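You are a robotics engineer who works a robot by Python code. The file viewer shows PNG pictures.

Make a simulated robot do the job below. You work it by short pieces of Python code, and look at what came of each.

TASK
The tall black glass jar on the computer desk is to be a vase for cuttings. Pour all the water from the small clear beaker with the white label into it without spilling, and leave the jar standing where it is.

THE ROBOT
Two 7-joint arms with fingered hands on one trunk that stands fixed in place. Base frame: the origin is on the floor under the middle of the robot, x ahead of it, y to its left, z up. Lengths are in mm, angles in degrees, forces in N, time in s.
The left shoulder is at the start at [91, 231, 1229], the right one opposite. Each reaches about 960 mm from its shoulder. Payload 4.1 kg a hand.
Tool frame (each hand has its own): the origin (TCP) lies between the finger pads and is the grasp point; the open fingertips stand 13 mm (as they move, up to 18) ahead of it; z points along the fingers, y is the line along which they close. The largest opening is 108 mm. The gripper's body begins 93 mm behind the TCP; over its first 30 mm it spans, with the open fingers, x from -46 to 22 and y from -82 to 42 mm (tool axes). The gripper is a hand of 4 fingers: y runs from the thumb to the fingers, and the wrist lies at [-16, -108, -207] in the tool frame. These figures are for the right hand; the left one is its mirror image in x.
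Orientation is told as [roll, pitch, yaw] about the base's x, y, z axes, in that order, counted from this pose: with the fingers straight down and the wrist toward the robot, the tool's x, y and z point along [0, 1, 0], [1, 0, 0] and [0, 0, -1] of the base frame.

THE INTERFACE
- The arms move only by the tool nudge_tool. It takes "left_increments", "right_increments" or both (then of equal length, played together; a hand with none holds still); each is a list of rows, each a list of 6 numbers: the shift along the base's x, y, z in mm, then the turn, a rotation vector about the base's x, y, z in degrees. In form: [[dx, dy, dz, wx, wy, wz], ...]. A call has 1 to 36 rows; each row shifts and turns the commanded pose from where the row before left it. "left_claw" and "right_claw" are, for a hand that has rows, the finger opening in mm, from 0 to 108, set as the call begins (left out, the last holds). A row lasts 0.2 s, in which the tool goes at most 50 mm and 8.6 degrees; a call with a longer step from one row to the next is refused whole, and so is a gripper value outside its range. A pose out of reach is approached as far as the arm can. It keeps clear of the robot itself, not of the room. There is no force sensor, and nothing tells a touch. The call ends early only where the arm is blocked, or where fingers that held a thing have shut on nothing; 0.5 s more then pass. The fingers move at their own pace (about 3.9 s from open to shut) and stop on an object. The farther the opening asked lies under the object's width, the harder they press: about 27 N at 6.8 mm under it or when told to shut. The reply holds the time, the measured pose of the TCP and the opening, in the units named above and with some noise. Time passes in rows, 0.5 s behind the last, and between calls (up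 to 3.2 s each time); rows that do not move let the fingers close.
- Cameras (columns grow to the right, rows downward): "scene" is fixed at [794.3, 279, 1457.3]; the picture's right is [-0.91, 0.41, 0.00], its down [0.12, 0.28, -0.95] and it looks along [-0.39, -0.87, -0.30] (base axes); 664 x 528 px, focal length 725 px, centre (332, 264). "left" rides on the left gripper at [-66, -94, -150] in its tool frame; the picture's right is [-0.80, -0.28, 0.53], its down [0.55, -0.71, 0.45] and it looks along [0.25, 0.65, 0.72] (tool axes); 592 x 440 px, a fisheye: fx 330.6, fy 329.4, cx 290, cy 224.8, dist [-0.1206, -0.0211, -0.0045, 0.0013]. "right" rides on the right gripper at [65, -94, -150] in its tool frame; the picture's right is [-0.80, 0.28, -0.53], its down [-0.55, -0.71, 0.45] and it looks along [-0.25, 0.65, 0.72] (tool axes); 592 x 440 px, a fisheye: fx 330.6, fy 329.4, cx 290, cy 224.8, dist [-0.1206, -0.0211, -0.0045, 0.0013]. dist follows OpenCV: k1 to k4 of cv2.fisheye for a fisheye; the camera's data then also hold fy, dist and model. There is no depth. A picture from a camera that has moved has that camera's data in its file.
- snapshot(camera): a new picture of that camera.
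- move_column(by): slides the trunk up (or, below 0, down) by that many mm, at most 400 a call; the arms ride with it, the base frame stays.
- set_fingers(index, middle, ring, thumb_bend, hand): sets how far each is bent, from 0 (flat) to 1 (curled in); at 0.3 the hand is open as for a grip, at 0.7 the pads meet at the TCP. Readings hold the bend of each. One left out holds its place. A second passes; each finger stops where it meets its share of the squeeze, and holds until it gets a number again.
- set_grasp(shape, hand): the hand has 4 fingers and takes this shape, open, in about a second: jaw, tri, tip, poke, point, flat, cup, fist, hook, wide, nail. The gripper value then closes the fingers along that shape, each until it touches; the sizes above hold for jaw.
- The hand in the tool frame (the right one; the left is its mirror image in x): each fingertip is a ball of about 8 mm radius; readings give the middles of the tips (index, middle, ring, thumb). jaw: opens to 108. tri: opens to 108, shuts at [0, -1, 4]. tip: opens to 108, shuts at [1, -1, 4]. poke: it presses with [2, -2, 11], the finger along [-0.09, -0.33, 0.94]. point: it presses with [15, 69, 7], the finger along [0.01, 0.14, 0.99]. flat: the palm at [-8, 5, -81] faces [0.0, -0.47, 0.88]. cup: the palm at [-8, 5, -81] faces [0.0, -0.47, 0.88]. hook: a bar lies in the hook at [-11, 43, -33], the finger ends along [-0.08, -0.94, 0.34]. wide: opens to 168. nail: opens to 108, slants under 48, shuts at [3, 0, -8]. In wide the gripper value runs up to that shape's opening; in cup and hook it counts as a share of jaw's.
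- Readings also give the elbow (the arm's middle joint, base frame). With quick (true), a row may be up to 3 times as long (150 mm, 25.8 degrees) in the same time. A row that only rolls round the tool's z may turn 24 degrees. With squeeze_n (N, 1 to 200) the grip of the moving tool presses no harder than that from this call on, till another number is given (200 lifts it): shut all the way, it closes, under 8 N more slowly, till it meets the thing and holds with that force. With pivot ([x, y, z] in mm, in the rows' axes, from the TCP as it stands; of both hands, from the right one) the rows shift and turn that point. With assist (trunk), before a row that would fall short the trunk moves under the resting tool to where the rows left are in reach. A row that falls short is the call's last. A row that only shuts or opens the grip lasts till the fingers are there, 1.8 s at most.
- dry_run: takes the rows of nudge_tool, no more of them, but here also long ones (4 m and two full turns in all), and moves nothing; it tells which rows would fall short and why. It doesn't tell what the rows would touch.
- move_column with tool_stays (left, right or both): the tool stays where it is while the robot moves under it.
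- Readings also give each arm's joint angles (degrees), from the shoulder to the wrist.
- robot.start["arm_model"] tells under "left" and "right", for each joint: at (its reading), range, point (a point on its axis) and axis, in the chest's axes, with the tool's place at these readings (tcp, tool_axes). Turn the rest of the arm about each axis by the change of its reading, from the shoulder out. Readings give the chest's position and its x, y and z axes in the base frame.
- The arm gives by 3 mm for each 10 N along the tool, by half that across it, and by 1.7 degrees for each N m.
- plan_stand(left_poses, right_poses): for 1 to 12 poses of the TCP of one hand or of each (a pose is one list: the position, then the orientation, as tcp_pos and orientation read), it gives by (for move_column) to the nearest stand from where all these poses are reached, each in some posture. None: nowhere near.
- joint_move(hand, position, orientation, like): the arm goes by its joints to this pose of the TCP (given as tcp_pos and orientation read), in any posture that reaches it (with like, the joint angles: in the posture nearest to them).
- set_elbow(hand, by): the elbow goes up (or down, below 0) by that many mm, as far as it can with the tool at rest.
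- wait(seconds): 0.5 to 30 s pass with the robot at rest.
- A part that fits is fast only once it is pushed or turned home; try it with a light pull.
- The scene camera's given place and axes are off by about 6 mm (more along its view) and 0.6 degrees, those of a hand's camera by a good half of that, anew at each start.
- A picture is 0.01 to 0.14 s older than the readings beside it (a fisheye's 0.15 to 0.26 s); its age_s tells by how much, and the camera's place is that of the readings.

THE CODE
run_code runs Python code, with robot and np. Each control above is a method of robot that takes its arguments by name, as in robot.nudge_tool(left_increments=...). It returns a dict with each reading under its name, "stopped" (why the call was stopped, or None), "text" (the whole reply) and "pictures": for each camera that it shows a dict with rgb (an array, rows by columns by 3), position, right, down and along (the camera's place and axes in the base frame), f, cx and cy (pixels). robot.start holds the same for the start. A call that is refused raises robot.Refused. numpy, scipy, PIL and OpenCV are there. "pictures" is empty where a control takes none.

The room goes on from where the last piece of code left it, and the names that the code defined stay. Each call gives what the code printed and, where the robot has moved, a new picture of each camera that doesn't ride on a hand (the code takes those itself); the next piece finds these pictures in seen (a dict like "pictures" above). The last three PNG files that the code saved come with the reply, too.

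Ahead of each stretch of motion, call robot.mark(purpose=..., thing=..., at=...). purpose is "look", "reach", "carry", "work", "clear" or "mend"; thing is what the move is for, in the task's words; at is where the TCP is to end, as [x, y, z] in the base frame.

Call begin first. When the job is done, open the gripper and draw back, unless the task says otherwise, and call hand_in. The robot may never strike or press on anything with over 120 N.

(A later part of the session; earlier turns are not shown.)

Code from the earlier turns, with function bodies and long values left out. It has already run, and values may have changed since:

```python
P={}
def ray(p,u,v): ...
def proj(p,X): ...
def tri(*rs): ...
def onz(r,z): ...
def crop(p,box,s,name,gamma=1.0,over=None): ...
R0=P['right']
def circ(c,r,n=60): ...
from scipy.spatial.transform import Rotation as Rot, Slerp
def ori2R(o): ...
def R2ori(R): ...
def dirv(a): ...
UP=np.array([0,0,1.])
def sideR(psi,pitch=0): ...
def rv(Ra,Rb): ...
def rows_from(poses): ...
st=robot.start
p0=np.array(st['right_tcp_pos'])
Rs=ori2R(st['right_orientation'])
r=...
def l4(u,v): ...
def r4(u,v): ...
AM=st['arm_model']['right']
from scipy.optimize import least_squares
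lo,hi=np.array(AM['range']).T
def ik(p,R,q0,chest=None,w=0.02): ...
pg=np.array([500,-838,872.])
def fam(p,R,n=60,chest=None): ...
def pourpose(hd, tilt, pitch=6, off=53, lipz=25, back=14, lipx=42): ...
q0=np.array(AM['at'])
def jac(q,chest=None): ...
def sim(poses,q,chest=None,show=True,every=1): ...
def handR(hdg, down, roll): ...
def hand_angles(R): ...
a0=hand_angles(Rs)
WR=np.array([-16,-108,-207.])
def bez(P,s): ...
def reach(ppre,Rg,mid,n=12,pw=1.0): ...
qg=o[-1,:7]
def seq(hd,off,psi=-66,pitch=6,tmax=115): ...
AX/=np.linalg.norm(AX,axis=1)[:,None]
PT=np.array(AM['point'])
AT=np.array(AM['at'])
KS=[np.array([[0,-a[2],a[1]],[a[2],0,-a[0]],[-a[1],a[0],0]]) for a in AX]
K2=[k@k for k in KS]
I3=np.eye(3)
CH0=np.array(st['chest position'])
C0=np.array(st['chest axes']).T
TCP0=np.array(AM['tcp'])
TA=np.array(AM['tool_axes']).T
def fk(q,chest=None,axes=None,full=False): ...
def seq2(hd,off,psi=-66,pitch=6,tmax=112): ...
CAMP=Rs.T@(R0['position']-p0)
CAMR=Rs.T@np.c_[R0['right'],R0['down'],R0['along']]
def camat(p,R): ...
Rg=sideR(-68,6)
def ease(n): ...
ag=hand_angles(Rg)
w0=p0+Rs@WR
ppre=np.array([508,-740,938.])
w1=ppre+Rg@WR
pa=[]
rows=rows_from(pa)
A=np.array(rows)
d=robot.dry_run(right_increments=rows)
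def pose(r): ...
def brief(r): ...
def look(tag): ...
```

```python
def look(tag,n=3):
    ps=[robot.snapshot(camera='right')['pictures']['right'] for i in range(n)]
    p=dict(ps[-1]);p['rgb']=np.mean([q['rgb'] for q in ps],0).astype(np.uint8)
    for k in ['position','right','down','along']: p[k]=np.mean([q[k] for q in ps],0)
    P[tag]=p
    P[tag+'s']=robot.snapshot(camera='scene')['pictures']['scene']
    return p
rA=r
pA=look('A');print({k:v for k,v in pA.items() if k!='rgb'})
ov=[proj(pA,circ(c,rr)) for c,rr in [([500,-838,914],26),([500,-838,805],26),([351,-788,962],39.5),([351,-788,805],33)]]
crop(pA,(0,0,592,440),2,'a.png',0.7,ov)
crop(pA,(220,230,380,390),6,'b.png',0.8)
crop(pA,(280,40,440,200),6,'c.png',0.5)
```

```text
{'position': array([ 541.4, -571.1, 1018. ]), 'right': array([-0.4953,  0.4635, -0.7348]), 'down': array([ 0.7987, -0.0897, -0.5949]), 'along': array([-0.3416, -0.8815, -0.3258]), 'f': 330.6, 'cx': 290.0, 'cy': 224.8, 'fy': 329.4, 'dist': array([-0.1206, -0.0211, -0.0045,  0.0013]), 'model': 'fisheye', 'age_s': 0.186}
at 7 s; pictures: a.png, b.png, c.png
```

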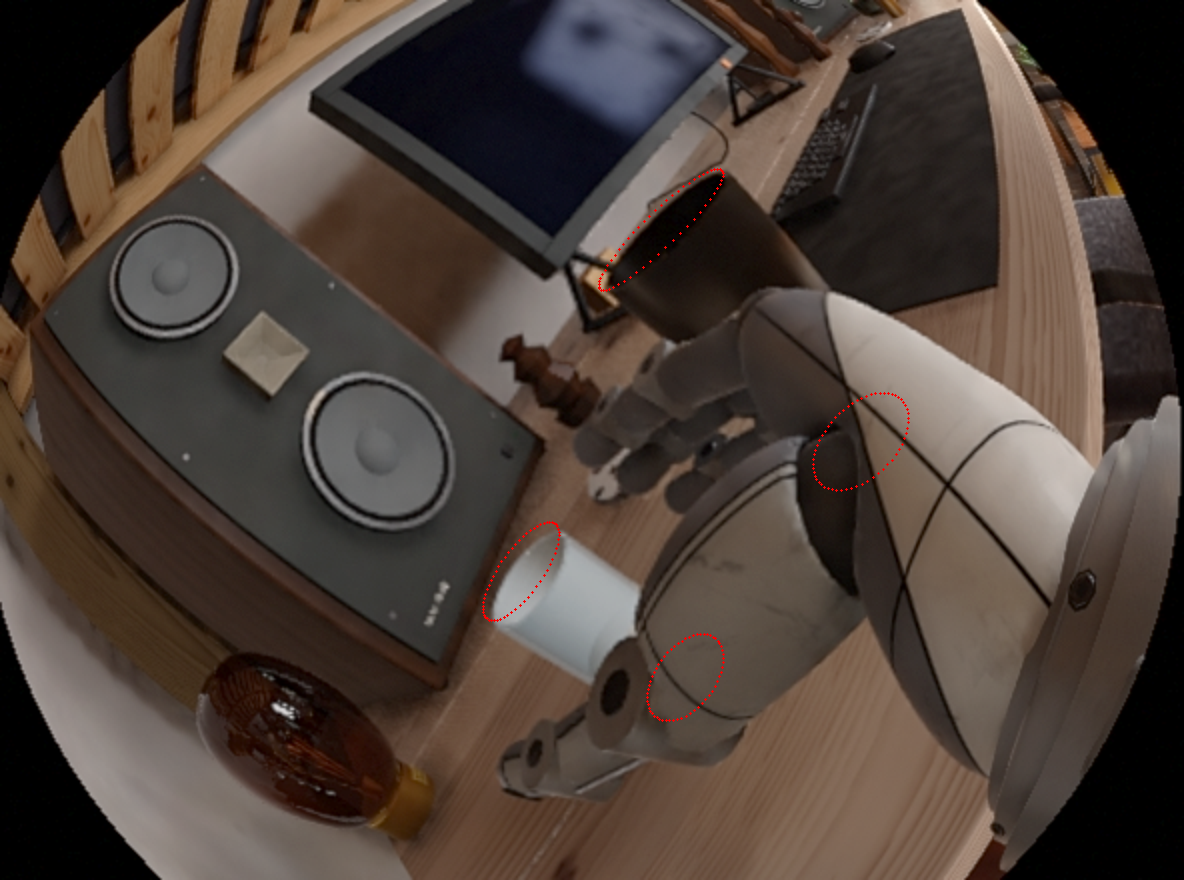

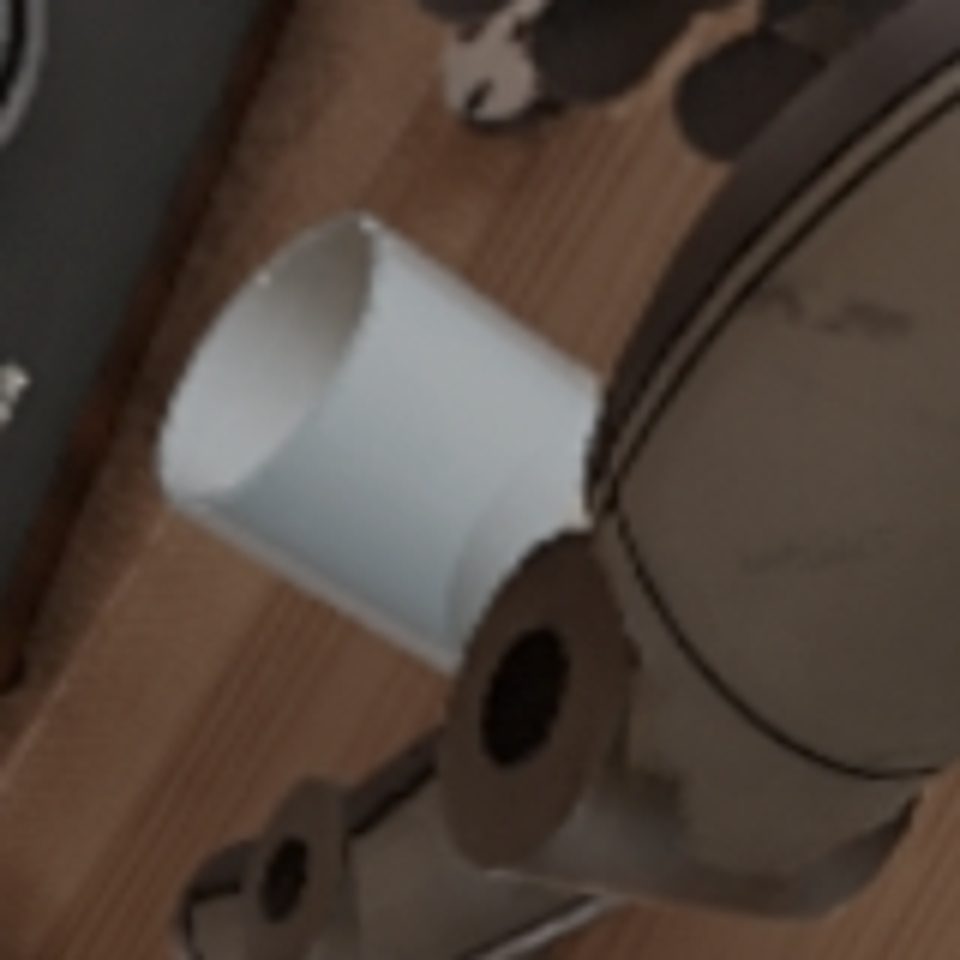

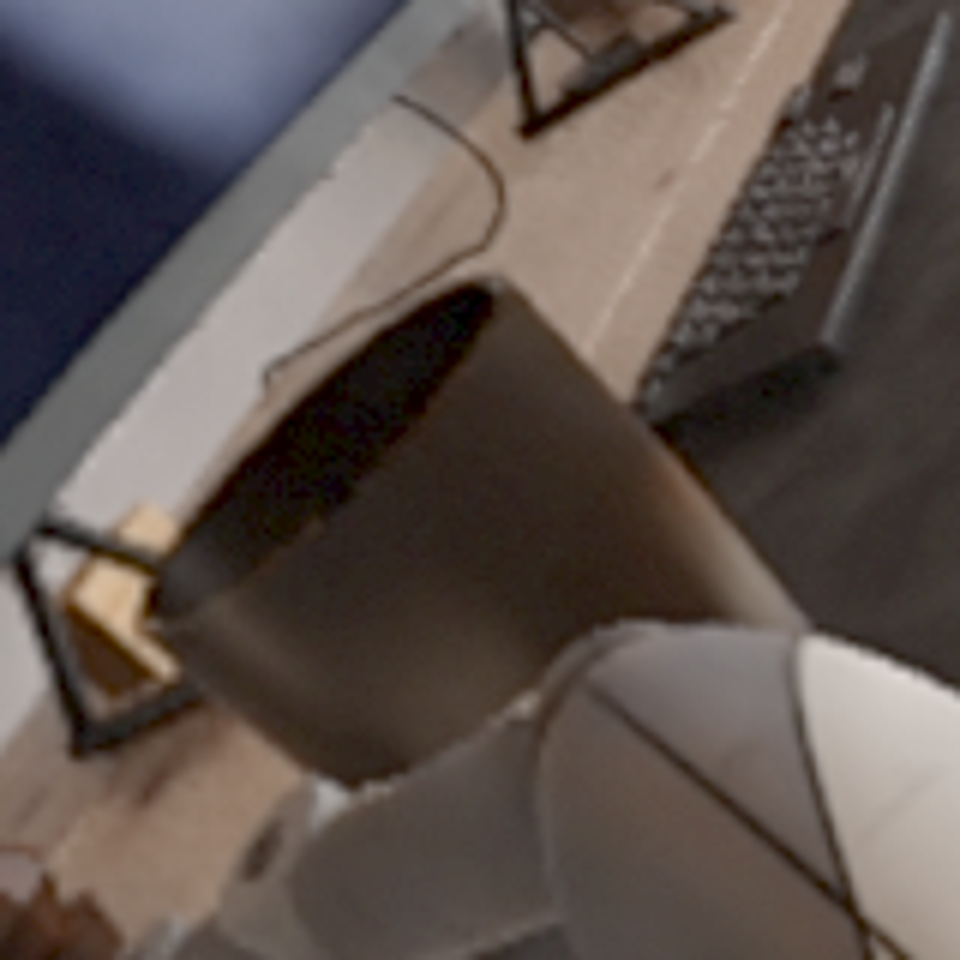

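```python
def cv(pts,box,s): return np.array(pts,float)/s+np.array(box)-.5
obsC=[('A','B',cv([(358,211),(310,237),(264,277),(215,335),(175,395),(157,455),(170,497),(205,507),(250,478),(310,412),(355,335),(376,270),(376,230)],(220,230),6)),
('A','J',cv([(497,276),(440,296),(370,342),(290,410),(220,490),(165,570),(150,615),(175,626),(230,592),(320,522),(410,425),(480,335),(503,295)],(280,40),6)),
('scene','B',cv([(118,447),(150,411),(225,394),(295,404),(330,433),(295,467),(225,484),(150,474)],(190,300),7)),
('scene','J',cv([(695,230),(760,183),(860,167),(960,183),(1018,228),(960,276),(860,295),(760,279)],(190,300),7)),
('right','J',cv([(700,372),(760,405),(792,490),(765,575),(700,620),(640,585),(617,500),(640,410)],(300,320),8)),
('scene','Bb',cv([(140,845),(175,878),(240,890),(305,877),(343,840)],(190,300),7)),
('scene','Jb',cv([(732,820),(780,860),(860,873),(940,858),(988,815)],(190,300),7)),
('right','Jb',cv([(275,490),(249,540),(256,595),(290,632)],(300,320),8))]
obsP=[[('scene',(283,190)),('A',(54,313))],[('scene',(493,174)),('A',(203,179))],[('scene',(301,429)),('A',(186,456))],[('scene',(500,387)),('A',(331,285))],[('scene',(318,647)),('A',(393,615))],[('scene',(507,582)),('A',(494,414))],[('scene',(349,665)),('A',(437,604)),('right',(873.5,734))],[('scene',(490,616)),('A',(507,452)),('right',(877,833))],[('A',(997,286)),('right',(612.5,838.5))]]
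def adj(p,dp,dw):
    q=dict(p);M=np.c_[p['right'],p['down'],p['along']];q['position']=p['position']+M@dp
    q['right'],q['down'],q['along']=(M@Rot.from_rotvec(np.radians(dw)).as_matrix()).T;return q
X0=[tri(*[ray(P[c],u[0]/2-.5,u[1]/2-.5) for c,u in ob])[0] for ob in obsP]
def cdist(pts,poly):
    a=poly;b=np.roll(poly,-1,0);ab=b-a;ap=pts[:,None]-a
    t=np.clip((ap*ab).sum(2)/(ab*ab).sum(1),0,1);dv=ap-t[...,None]*ab;dd=np.linalg.norm(dv,axis=2);i=dd.argmin(1);k=np.arange(len(pts))
    return dd[k,i]*np.sign(ab[i,0]*dv[k,i,1]-ab[i,1]*dv[k,i,0])
def res(x):
    cams={'scene':adj(P['scene'],x[10:13],x[13:16]),'A':adj(P['A'],x[16:19],x[19:22]),'right':adj(P['right'],x[16:19],x[19:22]+x[22:25])}
    C={'B':(x[0:3],x[3]),'J':(x[4:7],x[7]),'Bb':([x[0],x[1],x[8]],x[3]),'Jb':([x[4],x[5],x[8]],x[9])}
    out=[x[10:13]/[5,5,9],x[13:16]/.5,x[16:19]/3,x[19:22]/.3,x[22:25]/.15]
    for c,k,pts in obsC: out.append(cdist(pts,proj(cams[c],circ(*C[k],n=120)))/.5)
    for i,ob in enumerate(obsP):
        for c,u in ob: out.append((proj(cams[c],x[25+3*i:28+3*i])[0]-(np.array(u)/2-.5))/.5)
    return np.concatenate(out)
x=np.r_[500,-838,914,26,351,-788,962,39,805,33,np.zeros(15),np.ravel(X0)]
s=least_squares(res,x);sd=np.sqrt(np.diag(np.linalg.inv(s.jac.T@s.jac)))
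print(s.x[:25].round(2));print(sd[:25].round(2));print(np.sqrt(np.mean(s.fun**2)))
BA=s.x.copy()
```

```text
[ 500.79 -828.38  914.46   24.73  353.04 -780.04  963.53   37.48  804.59   32.31    0.93    3.3     4.58   -0.13    0.05   -0.22   -0.21   -0.19   -0.95
    0.53   -0.1     0.04    0.01    0.05   -0.15]
[1.22 3.27 2.57 0.27 1.11 2.61 2.35 0.3  2.91 0.69 3.51 3.25 5.76 0.14 0.17 0.15 1.15 2.07 2.4  0.16 0.14 0.15 0.14 0.14 0.14]
0.7799901659938556
at 7 s; pictures: none, as the robot has not moved
```

```python
def go(poses,**kw):
    global cmd,last
    rows=rows_from([cmd]+list(poses))
    r=robot.nudge_tool(right_increments=rows,**kw);cmd=poses[-1];last=r;brief(r);print('cmd',cmd[0].round(1),R2ori(cmd[1]).round(1))
    if 'short' in r['text'] or r['stopped']: print(r['text'])
    return r
pe=np.array([502,-806,870.])
ps=[(bez([cmd[0],[504,-762,885],pe],s),Rg) for s in ease(9)[1:]]
d=robot.dry_run(right_increments=rows_from([cmd]+ps));print(d['text'])
if 'every row' in d['text']:
    robot.mark(purpose='reach',thing='small clear beaker with the white label',at=[502,-831,866])
    rB=go(ps);pB=look('B')
    cb=adj(pB,BA[16:19],BA[19:22])
    ov=[proj(cb,circ(c,rr)) for c,rr in [(BA[0:3],BA[3]),(BA[4:7],BA[7])]]
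    crop(pB,(0,0,592,440),2,'a.png',0.7,ov)
    crop(pB,(170,170,330,330),6,'b.png',0.8,ov)
    crop(pB,(220,0,380,160),6,'c.png',0.5,ov)
```

```text
every row is in reach
right fingertips at the last pose, as now bent (base frame): [[453.0, -829.0, 877.0], [451.0, -827.0, 860.0], [449.0, -822.0, 842.0], [552.0, -786.0, 863.0]]
{'stopped': None, 't': 9.4, 'right_tcp_pos': [500.8, -803.6, 868.0], 'right_orientation': [84.0, -0.1, -158.0], 'right_width': 94.3, 'right_shape': 'jaw', 'right_bend': [0.35, 0.35, 0.35, 0.35], 'right_fingertips': [[8.2, 54.0, 5.0], [-9.7, 54.9, 3.4], [-27.9, 55.0, 0.1], [-6.2, -53.6, 2.9]], 'right_joint angles': [60.7, 64.2, -110.5, 56.6, -140.0, 91.9, 43.5], 'right_elbow': [329.9, -528.1, 1150.4], "right joints allow a turn about the tool's z of": [120.0, -90.0], 'chest position': [6.3, -2.1, 1204.9]}
cmd [ 502. -806.  870.] [  84.    0. -158.]
at 9 s; pictures: scene, a.png, b.png, c.png
```

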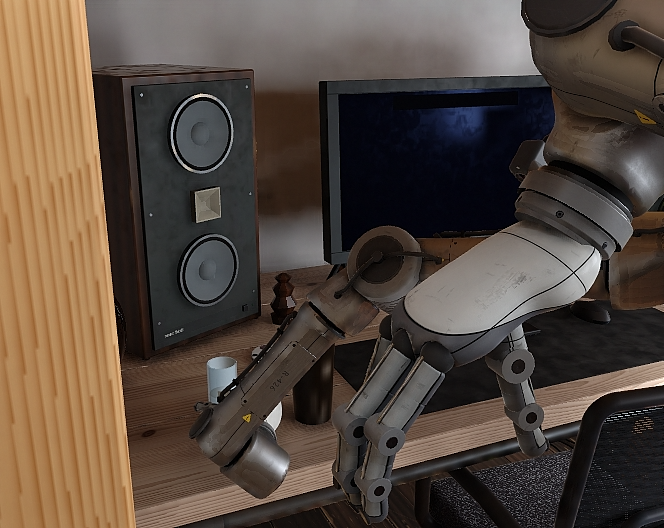

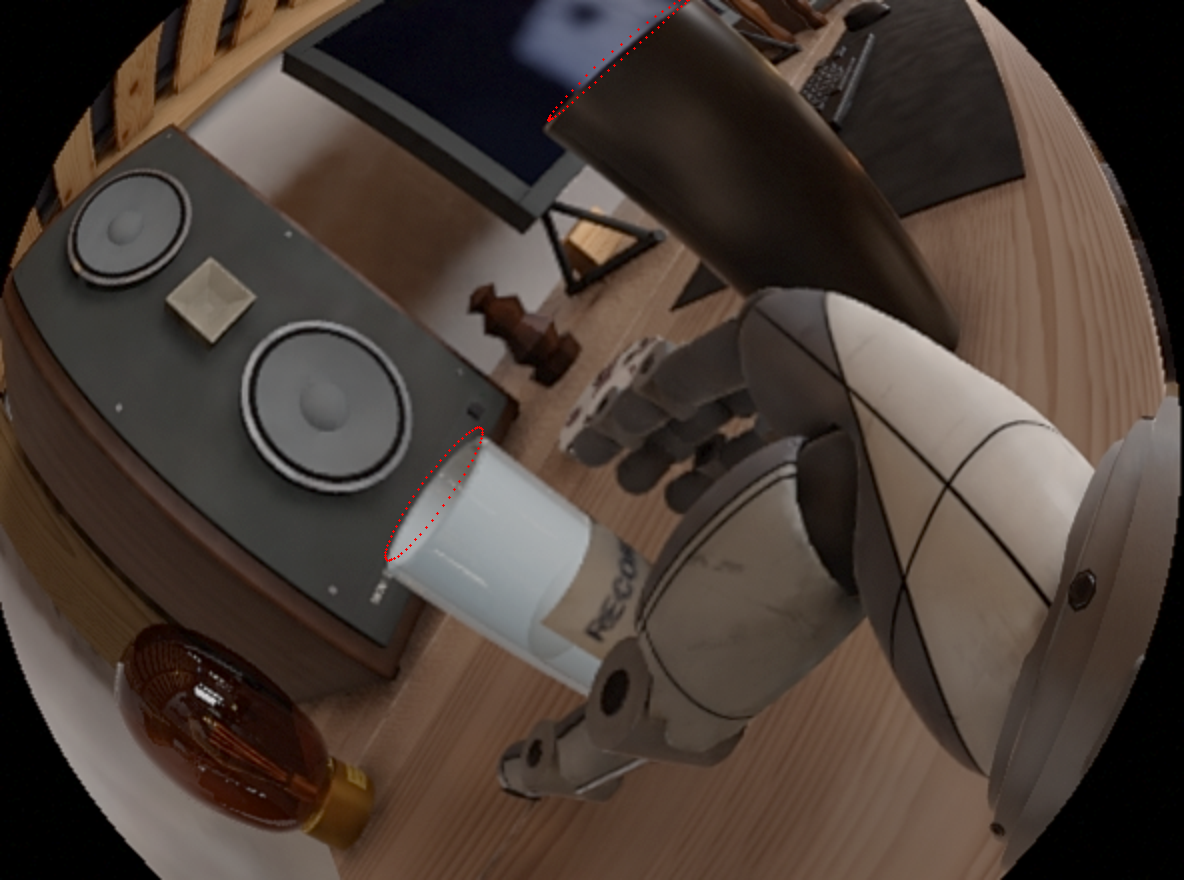

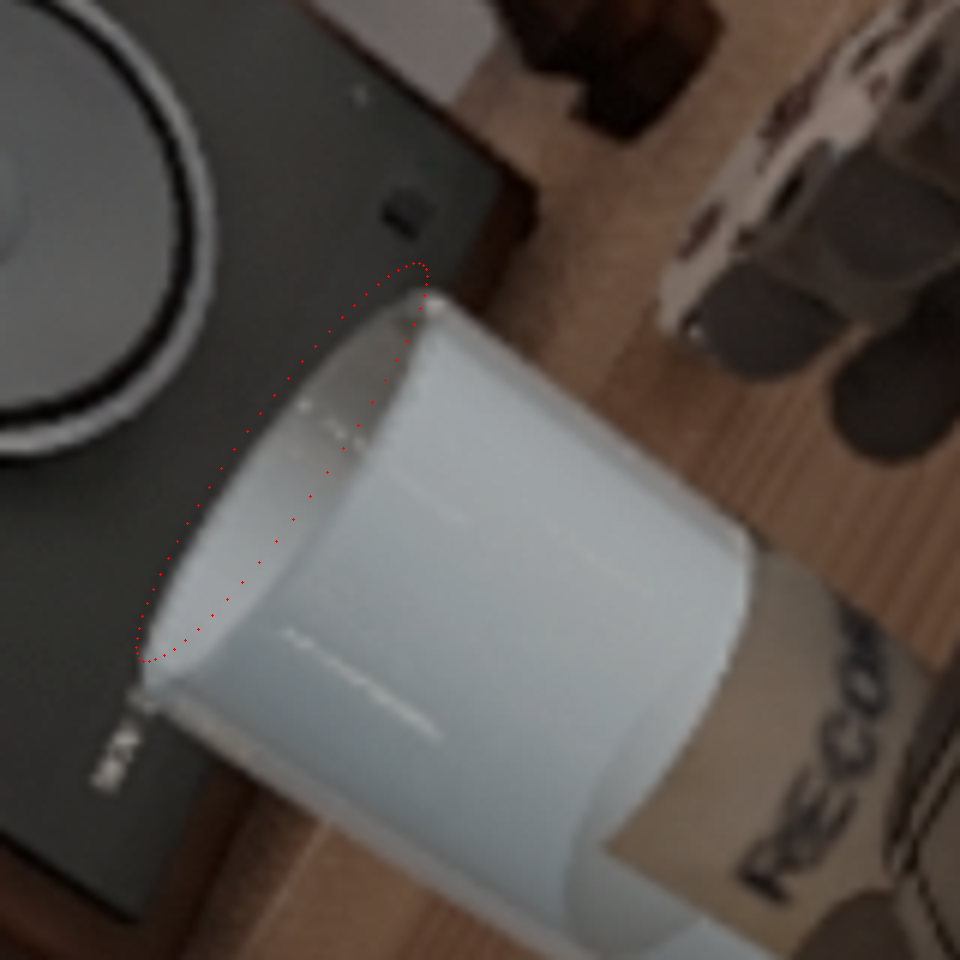

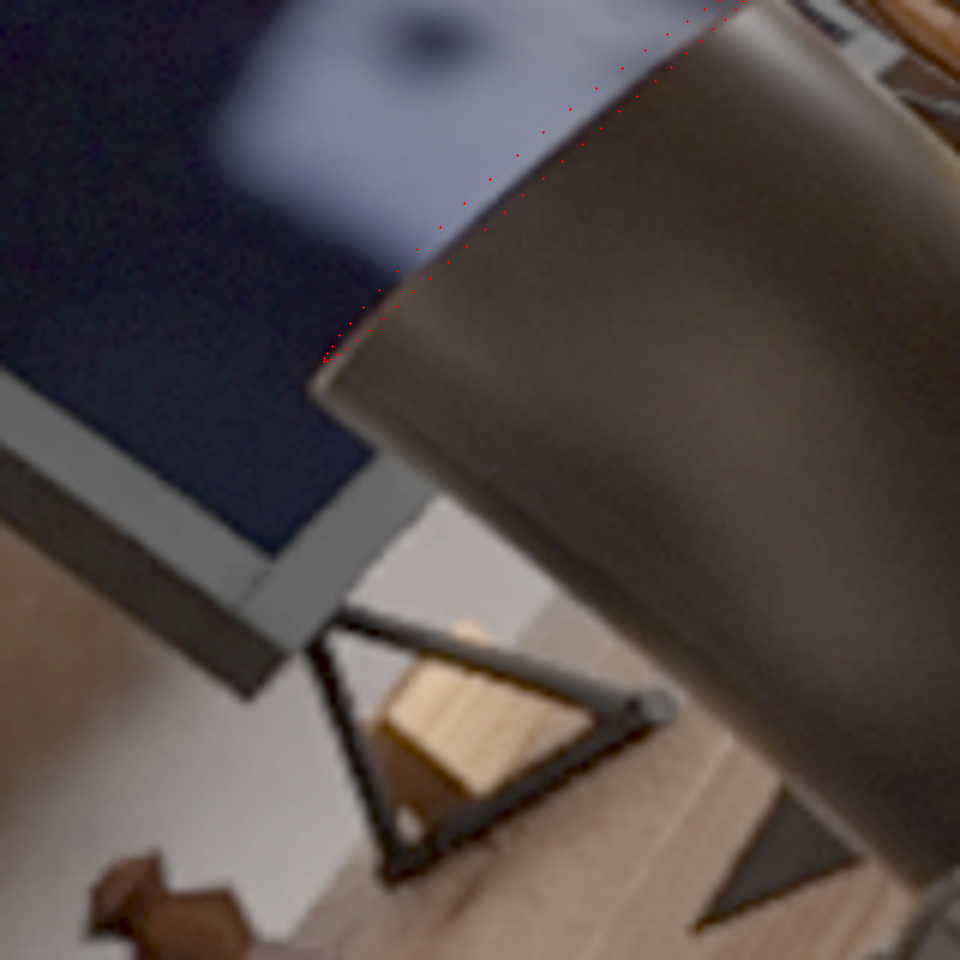

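```python
obsC+=[('B','B',cv([(430,288),(385,305),(320,365),(255,440),(195,525),(155,610),(140,680),(158,703),(215,658),(285,572),(355,480),(410,390),(440,315)],(170,170),6)),
('B','J',cv([(308,388),(345,335),(415,268),(530,168),(640,80),(745,3)],(220,0),6))]
for ob,u in zip(obsP,[(25,275),(169,136),(119,407),(289,234),(333,590),(460,371),(383,582),(475,411),(1025,177)]):
    if u not in [(383,582),(25,275)]: ob.append(('B',u))
def res(x):
    e=x[-9:]
    cams={'scene':adj(P['scene'],x[10:13],x[13:16]),'A':adj(P['A'],x[16:19]+e[0:3],x[19:22]+e[3:6]),'B':adj(P['B'],x[16:19],x[19:22]),'right':adj(P['right'],x[16:19]+e[6:9],x[19:22]+x[22:25])}
    C={'B':(x[0:3],x[3]),'J':(x[4:7],x[7]),'Bb':([x[0],x[1],x[8]],x[3]),'Jb':([x[4],x[5],x[8]],x[9])}
    out=[x[10:13]/[5,5,9],x[13:16]/.5,x[16:19]/3,x[19:22]/.3,x[22:25]/.15,e[:3]/.6,e[3:6]/.12,e[6:]/.6]
    for c,k,pts in obsC: out.append(cdist(pts,proj(cams[c],circ(*C[k],n=120)))/.6)
    for i,ob in enumerate(obsP):
        for c,u in ob: out.append((proj(cams[c],x[25+3*i:28+3*i])[0]-(np.array(u)/2-.5))/.6)
    return np.concatenate(out)
s=least_squares(res,np.r_[BA,np.zeros(9)]);sd=np.sqrt(np.diag(np.linalg.inv(s.jac.T@s.jac)))
print(s.x[:25].round(2),s.x[-9:].round(2));print(sd[:25].round(2));print(np.sqrt(np.mean(s.fun**2)))
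BA2=s.x.copy()
for tag,rr in [('A',rA),('B',rB)]:
    p,R=pose(rr);print(R.T@(P[tag]['position']-p),P[tag]['position'],rv(R@CAMR,np.c_[P[tag]['right'],P[tag]['down'],P[tag]['along']]))
p,R=pose(rB);tips=np.array(rB['right_fingertips'])@R.T+p
print(proj(pB,tips),proj(adj(pB,BA2[16:19],BA2[19:22]),tips))
print('beaker rim in tool',R.T@(BA2[:3]-p))
def ball(cam,c,r):
    d=c-cam['position'];d/=np.linalg.norm(d);u=np.cross(d,UP);u/=np.linalg.norm(u);v=np.cross(d,u);a=np.linspace(0,6.28,30)
    return proj(cam,c+r*(np.outer(np.cos(a),u)+np.outer(np.sin(a),v)))
cb=adj(pB,BA2[16:19],BA2[19:22])
crop(pB,(180,180,400,420),5,'a.png',0.55,[ball(cb,t,8) for t in tips]+[proj(cb,circ(BA2[:3],BA2[3]))])
```

```text
[ 501.46 -834.13  910.76   25.67  353.6  -784.19  961.32   38.13  800.74   32.26    2.41    1.96    0.67   -0.2    -0.11   -0.29   -0.34   -1.27    1.
    0.24    0.02   -0.06    0.06    0.01   -0.07] [ 0.02  1.38 -0.15 -0.11 -0.1   0.02 -0.   -0.09 -0.05]
[1.21 2.82 2.31 0.25 1.22 2.42 2.23 0.29 2.61 0.7  3.57 3.37 5.64 0.15 0.16 0.16 1.21 2.04 2.4  0.16 0.14 0.15 0.14 0.14 0.14]
0.8491251320982763
[  65.29636142  -94.52046203 -149.43335452] [ 541.4 -571.1 1018. ] [-0.03288499 -0.07017376  0.07203169]
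[  66.55036207  -94.96258274 -150.00769043] [ 535.7 -636.1  949.7] [ 0.05856504 -0.13267147  0.19857631]
[[299.35963937 218.41280531]
 [321.52297872 230.81041816]
 [344.16183804 242.6877037 ]
 [267.79773672 375.02180024]] [[299.78472445 221.68456326]
 [322.01269868 234.11466216]
 [344.70351579 246.0098752 ]
 [268.11360524 379.02949543]]
beaker rim in tool [45.49415586 10.90339043 23.92686173]
at 9 s; pictures: a.png
```

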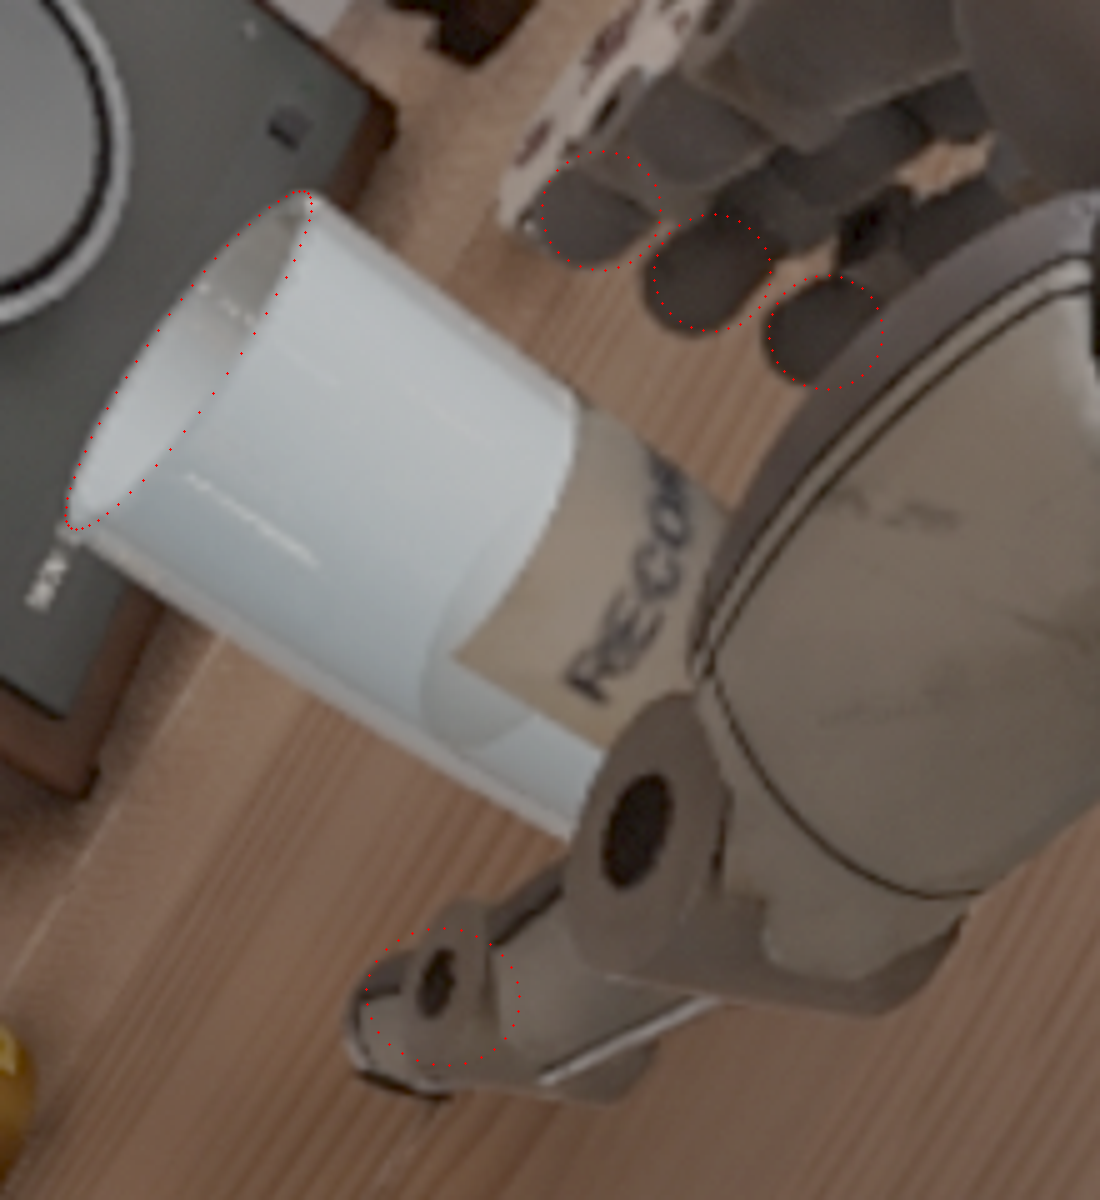

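```python
pg=np.array([502.5,-837,864.])
c0=cmd[0].copy()
r=go([(c0+(pg-c0)*s,Rg) for s in ease(5)[1:]],right_claw=80)
r=go([(pg,Rg)]*3,right_claw=0,squeeze_n=16)
print(r['text'])
rC=r;pC=look('C')
cb=adj(pC,BA2[16:19],BA2[19:22])
crop(pC,(180,160,400,400),5,'a.png',0.6,[proj(cb,circ(BA2[:3],BA2[3]))])
crop(P['Cs'],(190,300,360,440),6,'b.png',0.7)
```

```text
{'stopped': None, 't': 10.7, 'right_tcp_pos': [501.3, -833.4, 863.5], 'right_orientation': [84.0, -0.1, -158.1], 'right_width': 79.0, 'right_shape': 'jaw', 'right_bend': [0.41, 0.4, 0.4, 0.41], 'right_fingertips': [[7.8, 46.5, 4.2], [-9.9, 47.6, 4.7], [-26.4, 47.7, 0.6], [-5.3, -46.6, 3.3]], 'right_joint angles': [58.5, 63.1, -109.7, 49.6, -140.4, 86.9, 40.8], 'right_elbow': [329.4, -525.9, 1140.0], "right joints allow a turn about the tool's z of": [130.0, -90.0], 'chest position': [6.1, -2.2, 1204.9]}
cmd [ 502.5 -837.   864. ] [  84.    0. -158.]
{'stopped': None, 't': 13.2, 'right_tcp_pos': [501.5, -833.1, 863.6], 'right_orientation': [83.8, -0.1, -157.9], 'right_width': 44.3, 'right_shape': 'jaw', 'right_bend': [0.55, 0.54, 0.55, 0.53], 'right_fingertips': [[9.1, 27.7, 4.2], [-8.6, 30.7, 3.6], [-27.1, 29.6, -0.4], [-2.9, -31.9, 3.4]], 'right_joint angles': [58.6, 63.1, -109.7, 49.7, -140.4, 86.9, 40.8], 'right_elbow': [328.7, -526.9, 1140.5], "right joints allow a turn about the tool's z of": [130.0, -90.0], 'chest position': [6.2, -2.0, 1204.9]}
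cmd [ 502.5 -837.   864. ] [  84.    0. -158.]
t: 13.2
left_tcp_pos: [566.1, -44.1, 1211.0]
left_orientation: [0.2, 0.1, 0.1]
left_width: 108.0
left_shape: jaw
left_bend: [0.3, 0.3, 0.3, 0.3]
left_fingertips: [[-8.9, 61.1, 3.5], [9.7, 60.6, 4.6], [28.5, 61.4, -0.3], [7.0, -60.8, 2.3]]
left_joint angles: [103.6, 37.1, -59.5, 95.0, -107.1, 99.4, -103.5]
left_elbow: [444.5, 298.7, 1355.8]
right_tcp_pos: [501.5, -833.1, 863.6]
right_orientation: [83.8, -0.1, -157.9]
right_width: 44.3
right_shape: jaw
right_bend: [0.55, 0.54, 0.55, 0.53]
right_fingertips: [[9.1, 27.7, 4.2], [-8.6, 30.7, 3.6], [-27.1, 29.6, -0.4], [-2.9, -31.9, 3.4]]
right_joint angles: [58.6, 63.1, -109.7, 49.7, -140.4, 86.9, 40.8]
right_elbow: [328.7, -526.9, 1140.5]
right joints allow a turn about the tool's z of: [130.0, -90.0]
trunk travel left (down, up): [-710.0, 230.0]
chest position: [6.2, -2.0, 1204.9]
chest axes: [[1.0, 0.0, -0.0043], [0.0, 1.0, 0.0021], [0.0043, -0.0021, 1.0]]
at 13 s; pictures: scene, a.png, b.png
```

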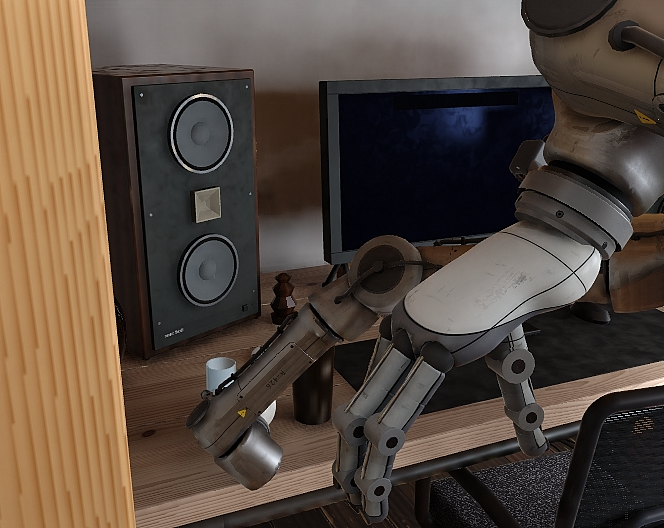

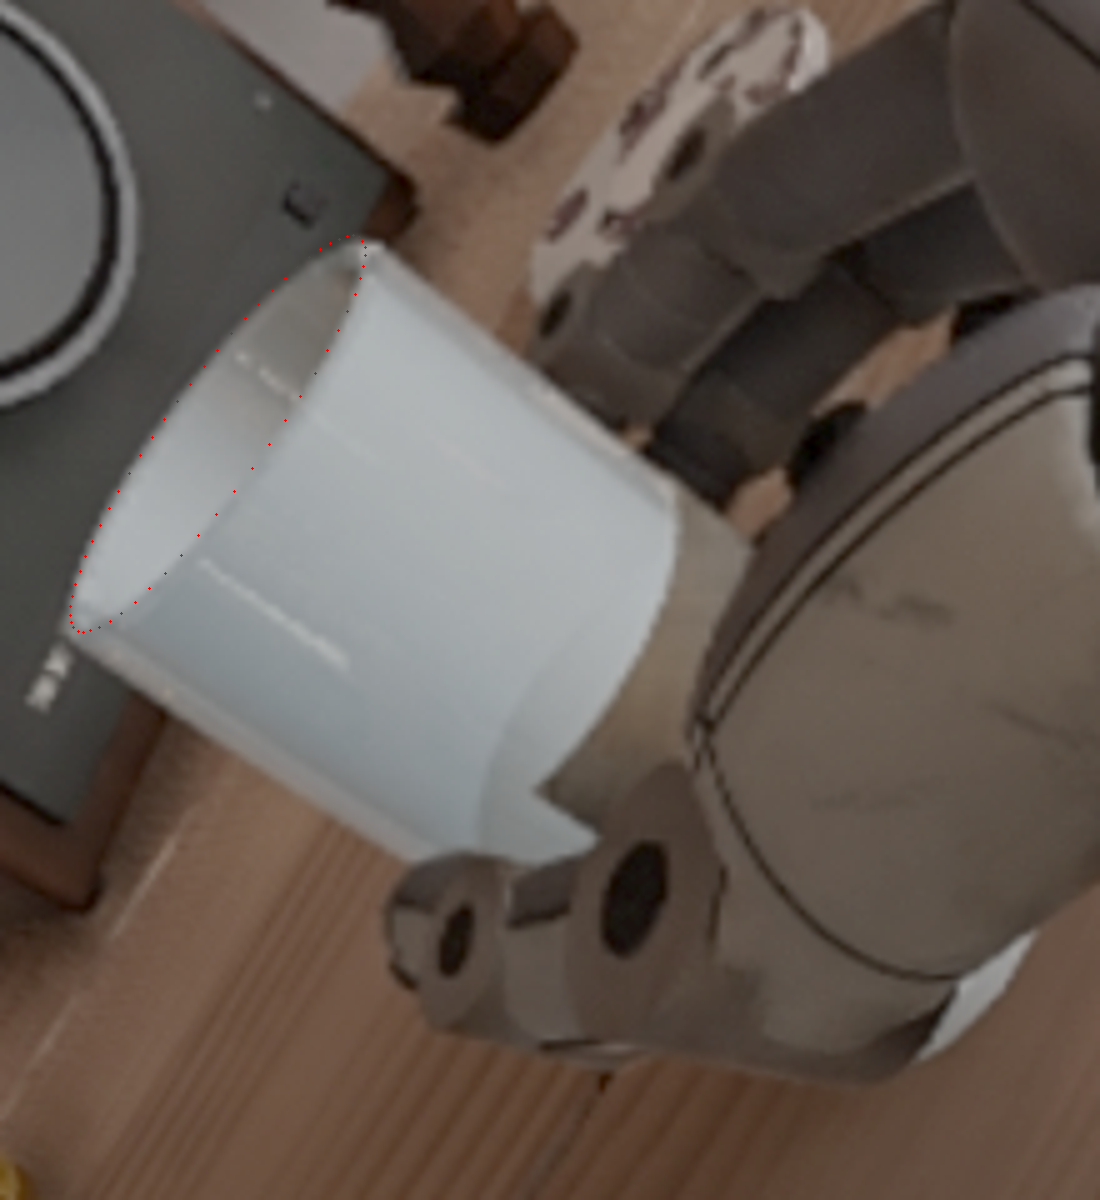

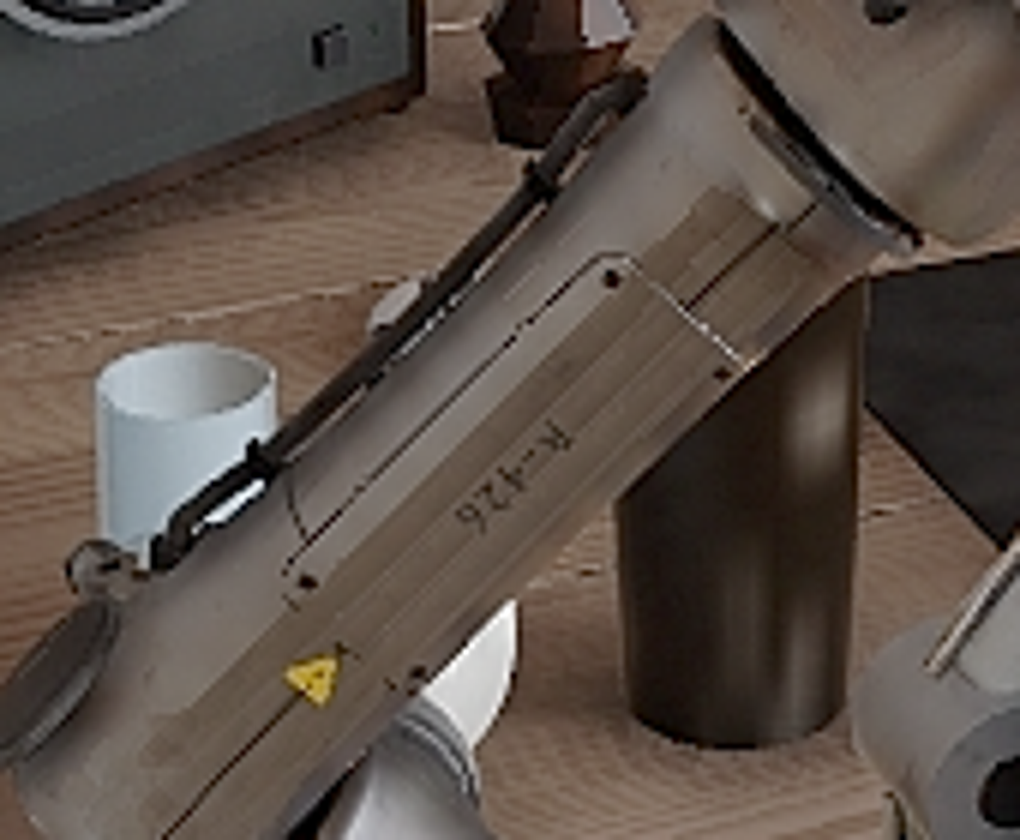

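```python
pm,Rm=pose(rC)
for uv in [(290.5,222.5),(316.5,191.5),(385,150)]:
    o,d=ray(cb,*uv);o=Rm.T@(o-pm);d=Rm.T@d;print((o+d*(19-o[0])/d[0]).round())
RIM=Rm.T@(np.array([501.8,-831,912])-pm);BAX=Rg.T@UP;print(RIM,BAX)
JAR=np.array([353.4,-782.5,962.]);RB=25.2
HD=-116;PSI=-72
def ppose(tilt,lipz,back,side=0,hd=None,psi=None):
    hd=HD if hd is None else hd;psi=PSI if psi is None else psi
    R=sideR(psi,6);d=dirv(hd);ax=np.cross(UP,d)
    Rt=Rot.from_rotvec(ax*np.radians(tilt)).as_matrix()
    lip=JAR-d*back+UP*lipz+ax*side
    return lip-Rt@(R@RIM+d*RB),Rt@R
sph=[]
for xs in [(9,10,11,10),(-9,-10,-12,-14),(-27,-30,-35,-39)]:
    J=np.array([[xs[0],30,4],[xs[1],45,-7],[xs[2],55,-29],[xs[3],35,-75]])
    for a,b in zip(J[:-1],J[1:]):
        for t in np.linspace(0,1,5): sph.append(np.r_[a+(b-a)*t,11])
for t in np.linspace(0,1,8): sph.append(np.r_[np.array([-14,15,-85])*(1-t)+WR*t,40+8*t])
u=np.array([0,1.,0]);v=np.cross(BAX,u)
for h in np.linspace(0,111,23):
    for a in np.linspace(0,6.28,24): sph.append(np.r_[RIM-BAX*h+RB*(u*np.cos(a)+v*np.sin(a)),0])
sph=np.array(sph)
def clear(p,R):
    X=sph[:,:3]@R.T+p;dr=np.linalg.norm(X[:,:2]-JAR[:2],axis=1)-38.5;dz=X[:,2]-JAR[2]
    d=np.where((dr>0)&(dz>0),np.hypot(dr,dz),np.maximum(dr,dz))-sph[:,3]
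    return round(d[sph[:,3]>0].min(),1),round(d[sph[:,3]==0].min(),1)
for t,z,b in [(45,62,18),(50,52,16),(55,44,15),(60,38,14),(66,33,13),(75,29,12),(85,25,11),(95,21,10),(112,18,8)]: print(t,ppose(t,z,b)[0].round(),clear(*ppose(t,z,b)))
pe,Re=ppose(48,56,17)
def sm(t): t=np.clip(t,0,1);return 3*t*t-2*t**3
w=rv(Rg,Re);carry=[]
for t in np.linspace(0,1,29)[1:]:
    s=0.15*t+0.85*sm(t)
    carry.append((bez([pg,pg+[0,0,110],[492,-790,1060],[430,-735,1045],pe],s),Rot.from_rotvec(np.radians(w)*sm((t-.36)/.64)).as_matrix()@Rg))
for i,c in enumerate(carry): print(i,c[0].round(),clear(*c))
A=np.array(rows_from([cmd]+carry));print(np.linalg.norm(A[:,:3],axis=1).round(),np.linalg.norm(A[:,3:],axis=1).round(1))
pp=[ppose(t,z,b) for t,z,b in [(60,38,14),(75,29,12),(95,21,10),(115,18,8)]]
_=sim([cmd]+carry+pp,rC['right_joint angles'],rC['chest position'],every=3)
print(robot.dry_run(right_increments=rows_from([cmd]+carry+pp))['text'])
```

```text
[ 19.  35. -12.]
[ 19.  46. -33.]
[ 19.  28. -91.]
[47.92074068 -0.98355402 -7.04948465] [ 0.9945219   0.         -0.10452846]
45 [ 384. -721. 1006.] (np.float64(20.5), np.float64(29.4))
50 [ 384. -722. 1001.] (np.float64(16.4), np.float64(25.4))
55 [ 384. -722.  997.] (np.float64(12.2), np.float64(22.6))
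60 [ 384. -722.  996.] (np.float64(10.0), np.float64(20.7))
66 [ 383. -723.  996.] (np.float64(9.6), np.float64(19.8))
75 [ 382. -725. 1001.] (np.float64(11.8), np.float64(21.3))
85 [ 381. -728. 1006.] (np.float64(14.2), np.float64(22.5))
95 [ 379. -732. 1010.] (np.float64(16.2), np.float64(21.0))
112 [ 373. -743. 1020.] (np.float64(22.1), np.float64(18.0))
0 [ 502. -837.  868.] (np.float64(26.3), np.float64(94.6))
1 [ 502. -837.  874.] (np.float64(26.3), np.float64(94.5))
2 [ 502. -836.  883.] (np.float64(26.3), np.float64(94.3))
3 [ 502. -836.  893.] (np.float64(26.2), np.float64(93.9))
4 [ 502. -834.  906.] (np.float64(26.1), np.float64(93.1))
5 [ 501. -832.  919.] (np.float64(25.9), np.float64(91.9))
6 [ 500. -830.  933.] (np.float64(25.5), np.float64(90.0))
7 [ 498. -826.  948.] (np.float64(25.0), np.float64(87.3))
8 [ 496. -821.  962.] (np.float64(24.4), np.float64(83.9))
9 [ 493. -816.  976.] (np.float64(24.4), np.float64(79.7))
10 [ 489. -809.  989.] (np.float64(23.9), np.float64(74.8))
11 [ 485. -802. 1001.] (np.float64(20.4), np.float64(69.4))
12 [ 479. -795. 1011.] (np.float64(18.8), np.float64(64.0))
13 [ 473. -787. 1019.] (np.float64(20.0), np.float64(58.6))
14 [ 466. -778. 1025.] (np.float64(22.5), np.float64(53.9))
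15 [ 458. -770. 1029.] (np.float64(25.0), np.float64(50.4))
16 [ 450. -762. 1032.] (np.float64(27.0), np.float64(47.6))
17 [ 442. -755. 1032.] (np.float64(27.6), np.float64(46.1))
18 [ 433. -748. 1031.] (np.float64(26.3), np.float64(44.7))
19 [ 425. -742. 1029.] (np.float64(25.1), np.float64(43.6))
20 [ 417. -737. 1025.] (np.float64(24.5), np.float64(42.2))
21 [ 409. -732. 1022.] (np.float64(24.9), np.float64(40.3))
22 [ 403. -729. 1018.] (np.float64(25.8), np.float64(38.0))
23 [ 397. -726. 1013.] (np.float64(24.1), np.float64(35.6))
24 [ 392. -724. 1010.] (np.float64(22.1), np.float64(32.9))
25 [ 388. -723. 1007.] (np.float64(20.5), np.float64(30.4))
26 [ 386. -722. 1004.] (np.float64(19.5), np.float64(28.5))
27 [ 384. -721. 1003.] (np.float64(18.9), np.float64(27.3))
[ 4.  6.  9. 11. 12. 14. 15. 15. 15. 15. 15. 14. 14. 13. 12. 12. 12. 11. 11. 11. 10.  9.  9.  8.  6.  5.  4.  2.] [0.  0.  0.  0.  0.  0.  0.  0.  0.  0.  0.4 1.2 1.9 2.5 3.  3.4 3.7 3.9 4.  4.  3.9 3.7 3.4 3.  2.5 1.9 1.2 0.4]
1 tcp [ 502. -837.  868.] q [  58.   63. -109.   48. -140.   86.   40.] el [ 333. -525. 1135.] wr [ 525. -604.  873.] 0.0
4 tcp [ 502. -836.  893.] q [  61.   66. -110.   53. -141.   88.   40.] el [ 327. -535. 1160.] wr [ 525. -603.  899.] 0.0
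7 tcp [ 500. -830.  933.] q [  66.   71. -112.   61. -141.   92.   39.] el [ 316. -547. 1197.] wr [ 523. -597.  939.] 0.0
10 tcp [ 493. -816.  976.] q [  72.   76. -113.   71. -142.   96.   38.] el [ 299. -559. 1235.] wr [ 516. -583.  982.] 0.0
13 tcp [ 479. -795. 1011.] q [  77.   83. -113.   81. -141.  100.   38.] el [ 272. -571. 1271.] wr [ 503. -562. 1029.] 0.0
16 tcp [ 458. -770. 1029.] q [  82.   90. -110.   91. -136.  101.   37.] el [ 232. -584. 1299.] wr [ 482. -543. 1082.] 0.0
19 tcp [ 433. -748. 1031.] q [  84.   98. -108.   98. -129.   98.   37.] el [ 187. -595. 1316.] wr [ 455. -535. 1126.] 0.0
22 tcp [ 409. -732. 1022.] q [  85.  104. -106.  102. -121.   92.   36.] el [ 144. -601. 1325.] wr [ 425. -541. 1156.] 0.0
25 tcp [ 392. -724. 1010.] q [  85.  109. -106.  103. -115.   86.   34.] el [ 111. -603. 1328.] wr [ 400. -554. 1171.] 0.0
28 tcp [ 384. -721. 1003.] q [  85.  111. -106.  104. -112.   83.   33.] el [  98. -603. 1329.] wr [ 388. -561. 1173.] 0.0
31 tcp [ 379. -732. 1010.] q [  90.  123. -118.   84.  -59.   64.  -12.] el [  15. -596. 1323.] wr [ 308. -726. 1233.] 0.0
32 tcp [ 372. -745. 1021.] q [  95.  122. -132.   71.  -31.   72.  -33.] el [  21. -600. 1313.] wr [ 269. -806. 1222.] 0.0
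every row is in reach
right fingertips at the last pose, as now bent (base frame): [[358.0, -734.0, 997.0], [362.0, -718.0, 1005.0], [365.0, -704.0, 1016.0], [391.0, -758.0, 1041.0]]
at 13 s; pictures: scene
```

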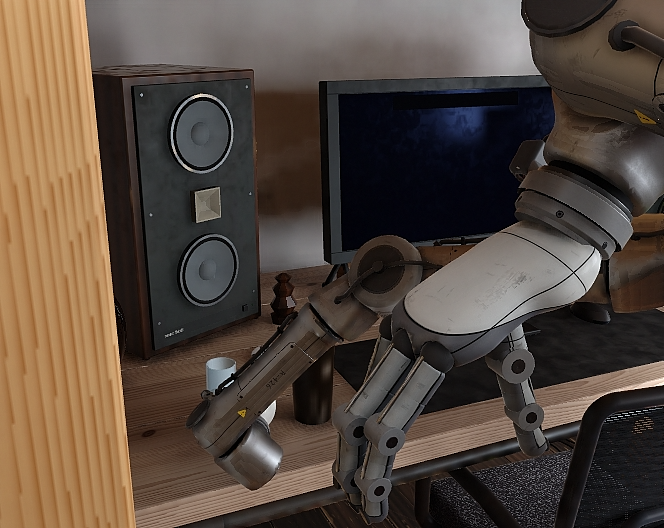

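```python
robot.mark(purpose='carry',thing='small clear beaker with the white label',at=pe.round().tolist())
rD=go(carry);pD=look('D')
def rimc(p,R,h=0):
    a=np.linspace(0,6.28,60);return (RIM-BAX*h+RB*(np.outer(np.cos(a),u)+np.outer(np.sin(a),v)))@R.T+p
def show(tag,r,box=(130,130,370,370)):
    p,R=pose(r);cb=adj(P[tag],BA2[16:19],BA2[19:22]);cs=adj(P[tag+'s'],BA2[10:13],BA2[13:16])
    rc=rimc(p,R);lip=rc[rc[:,2].argmin()];print('lip rel jar',(lip-JAR).round(1),'tilt',np.degrees(np.arccos((R@BAX)[2])).round(1))
    dr=np.linspace(lip,[lip[0],lip[1],JAR[2]],8)
    crop(P[tag],box,5,'a.png',0.6,[proj(cb,X) for X in (rc,circ(JAR,38),dr)])
    crop(P[tag+'s'],(230,240,390,440),6,'b.png',0.7,[proj(cs,X) for X in (rc,circ(JAR,38),dr)])
show('D',rD)
```

```text
{'stopped': None, 't': 19.3, 'right_tcp_pos': [384.3, -719.0, 1003.3], 'right_orientation': [45.4, 31.1, -173.2], 'right_width': 43.3, 'right_shape': 'jaw', 'right_bend': [0.55, 0.54, 0.55, 0.54], 'right_fingertips': [[9.1, 27.7, 4.2], [-10.6, 30.3, 4.3], [-27.1, 29.6, -0.4], [-2.9, -31.9, 3.4]], 'right_joint angles': [82.6, 111.4, -103.0, 104.9, -112.2, 83.7, 33.6], 'right_elbow': [92.2, -603.8, 1331.1], "right joints allow a turn about the tool's z of": [150.0, -80.0], 'chest position': [4.1, -3.4, 1205.8]}
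cmd [ 384.  -721.3 1002.8] [  45.4   31.1 -173.1]
lip rel jar [ 8.8 17.1 56.6] tilt 48.0
at 19 s; pictures: scene, a.png, b.png
```

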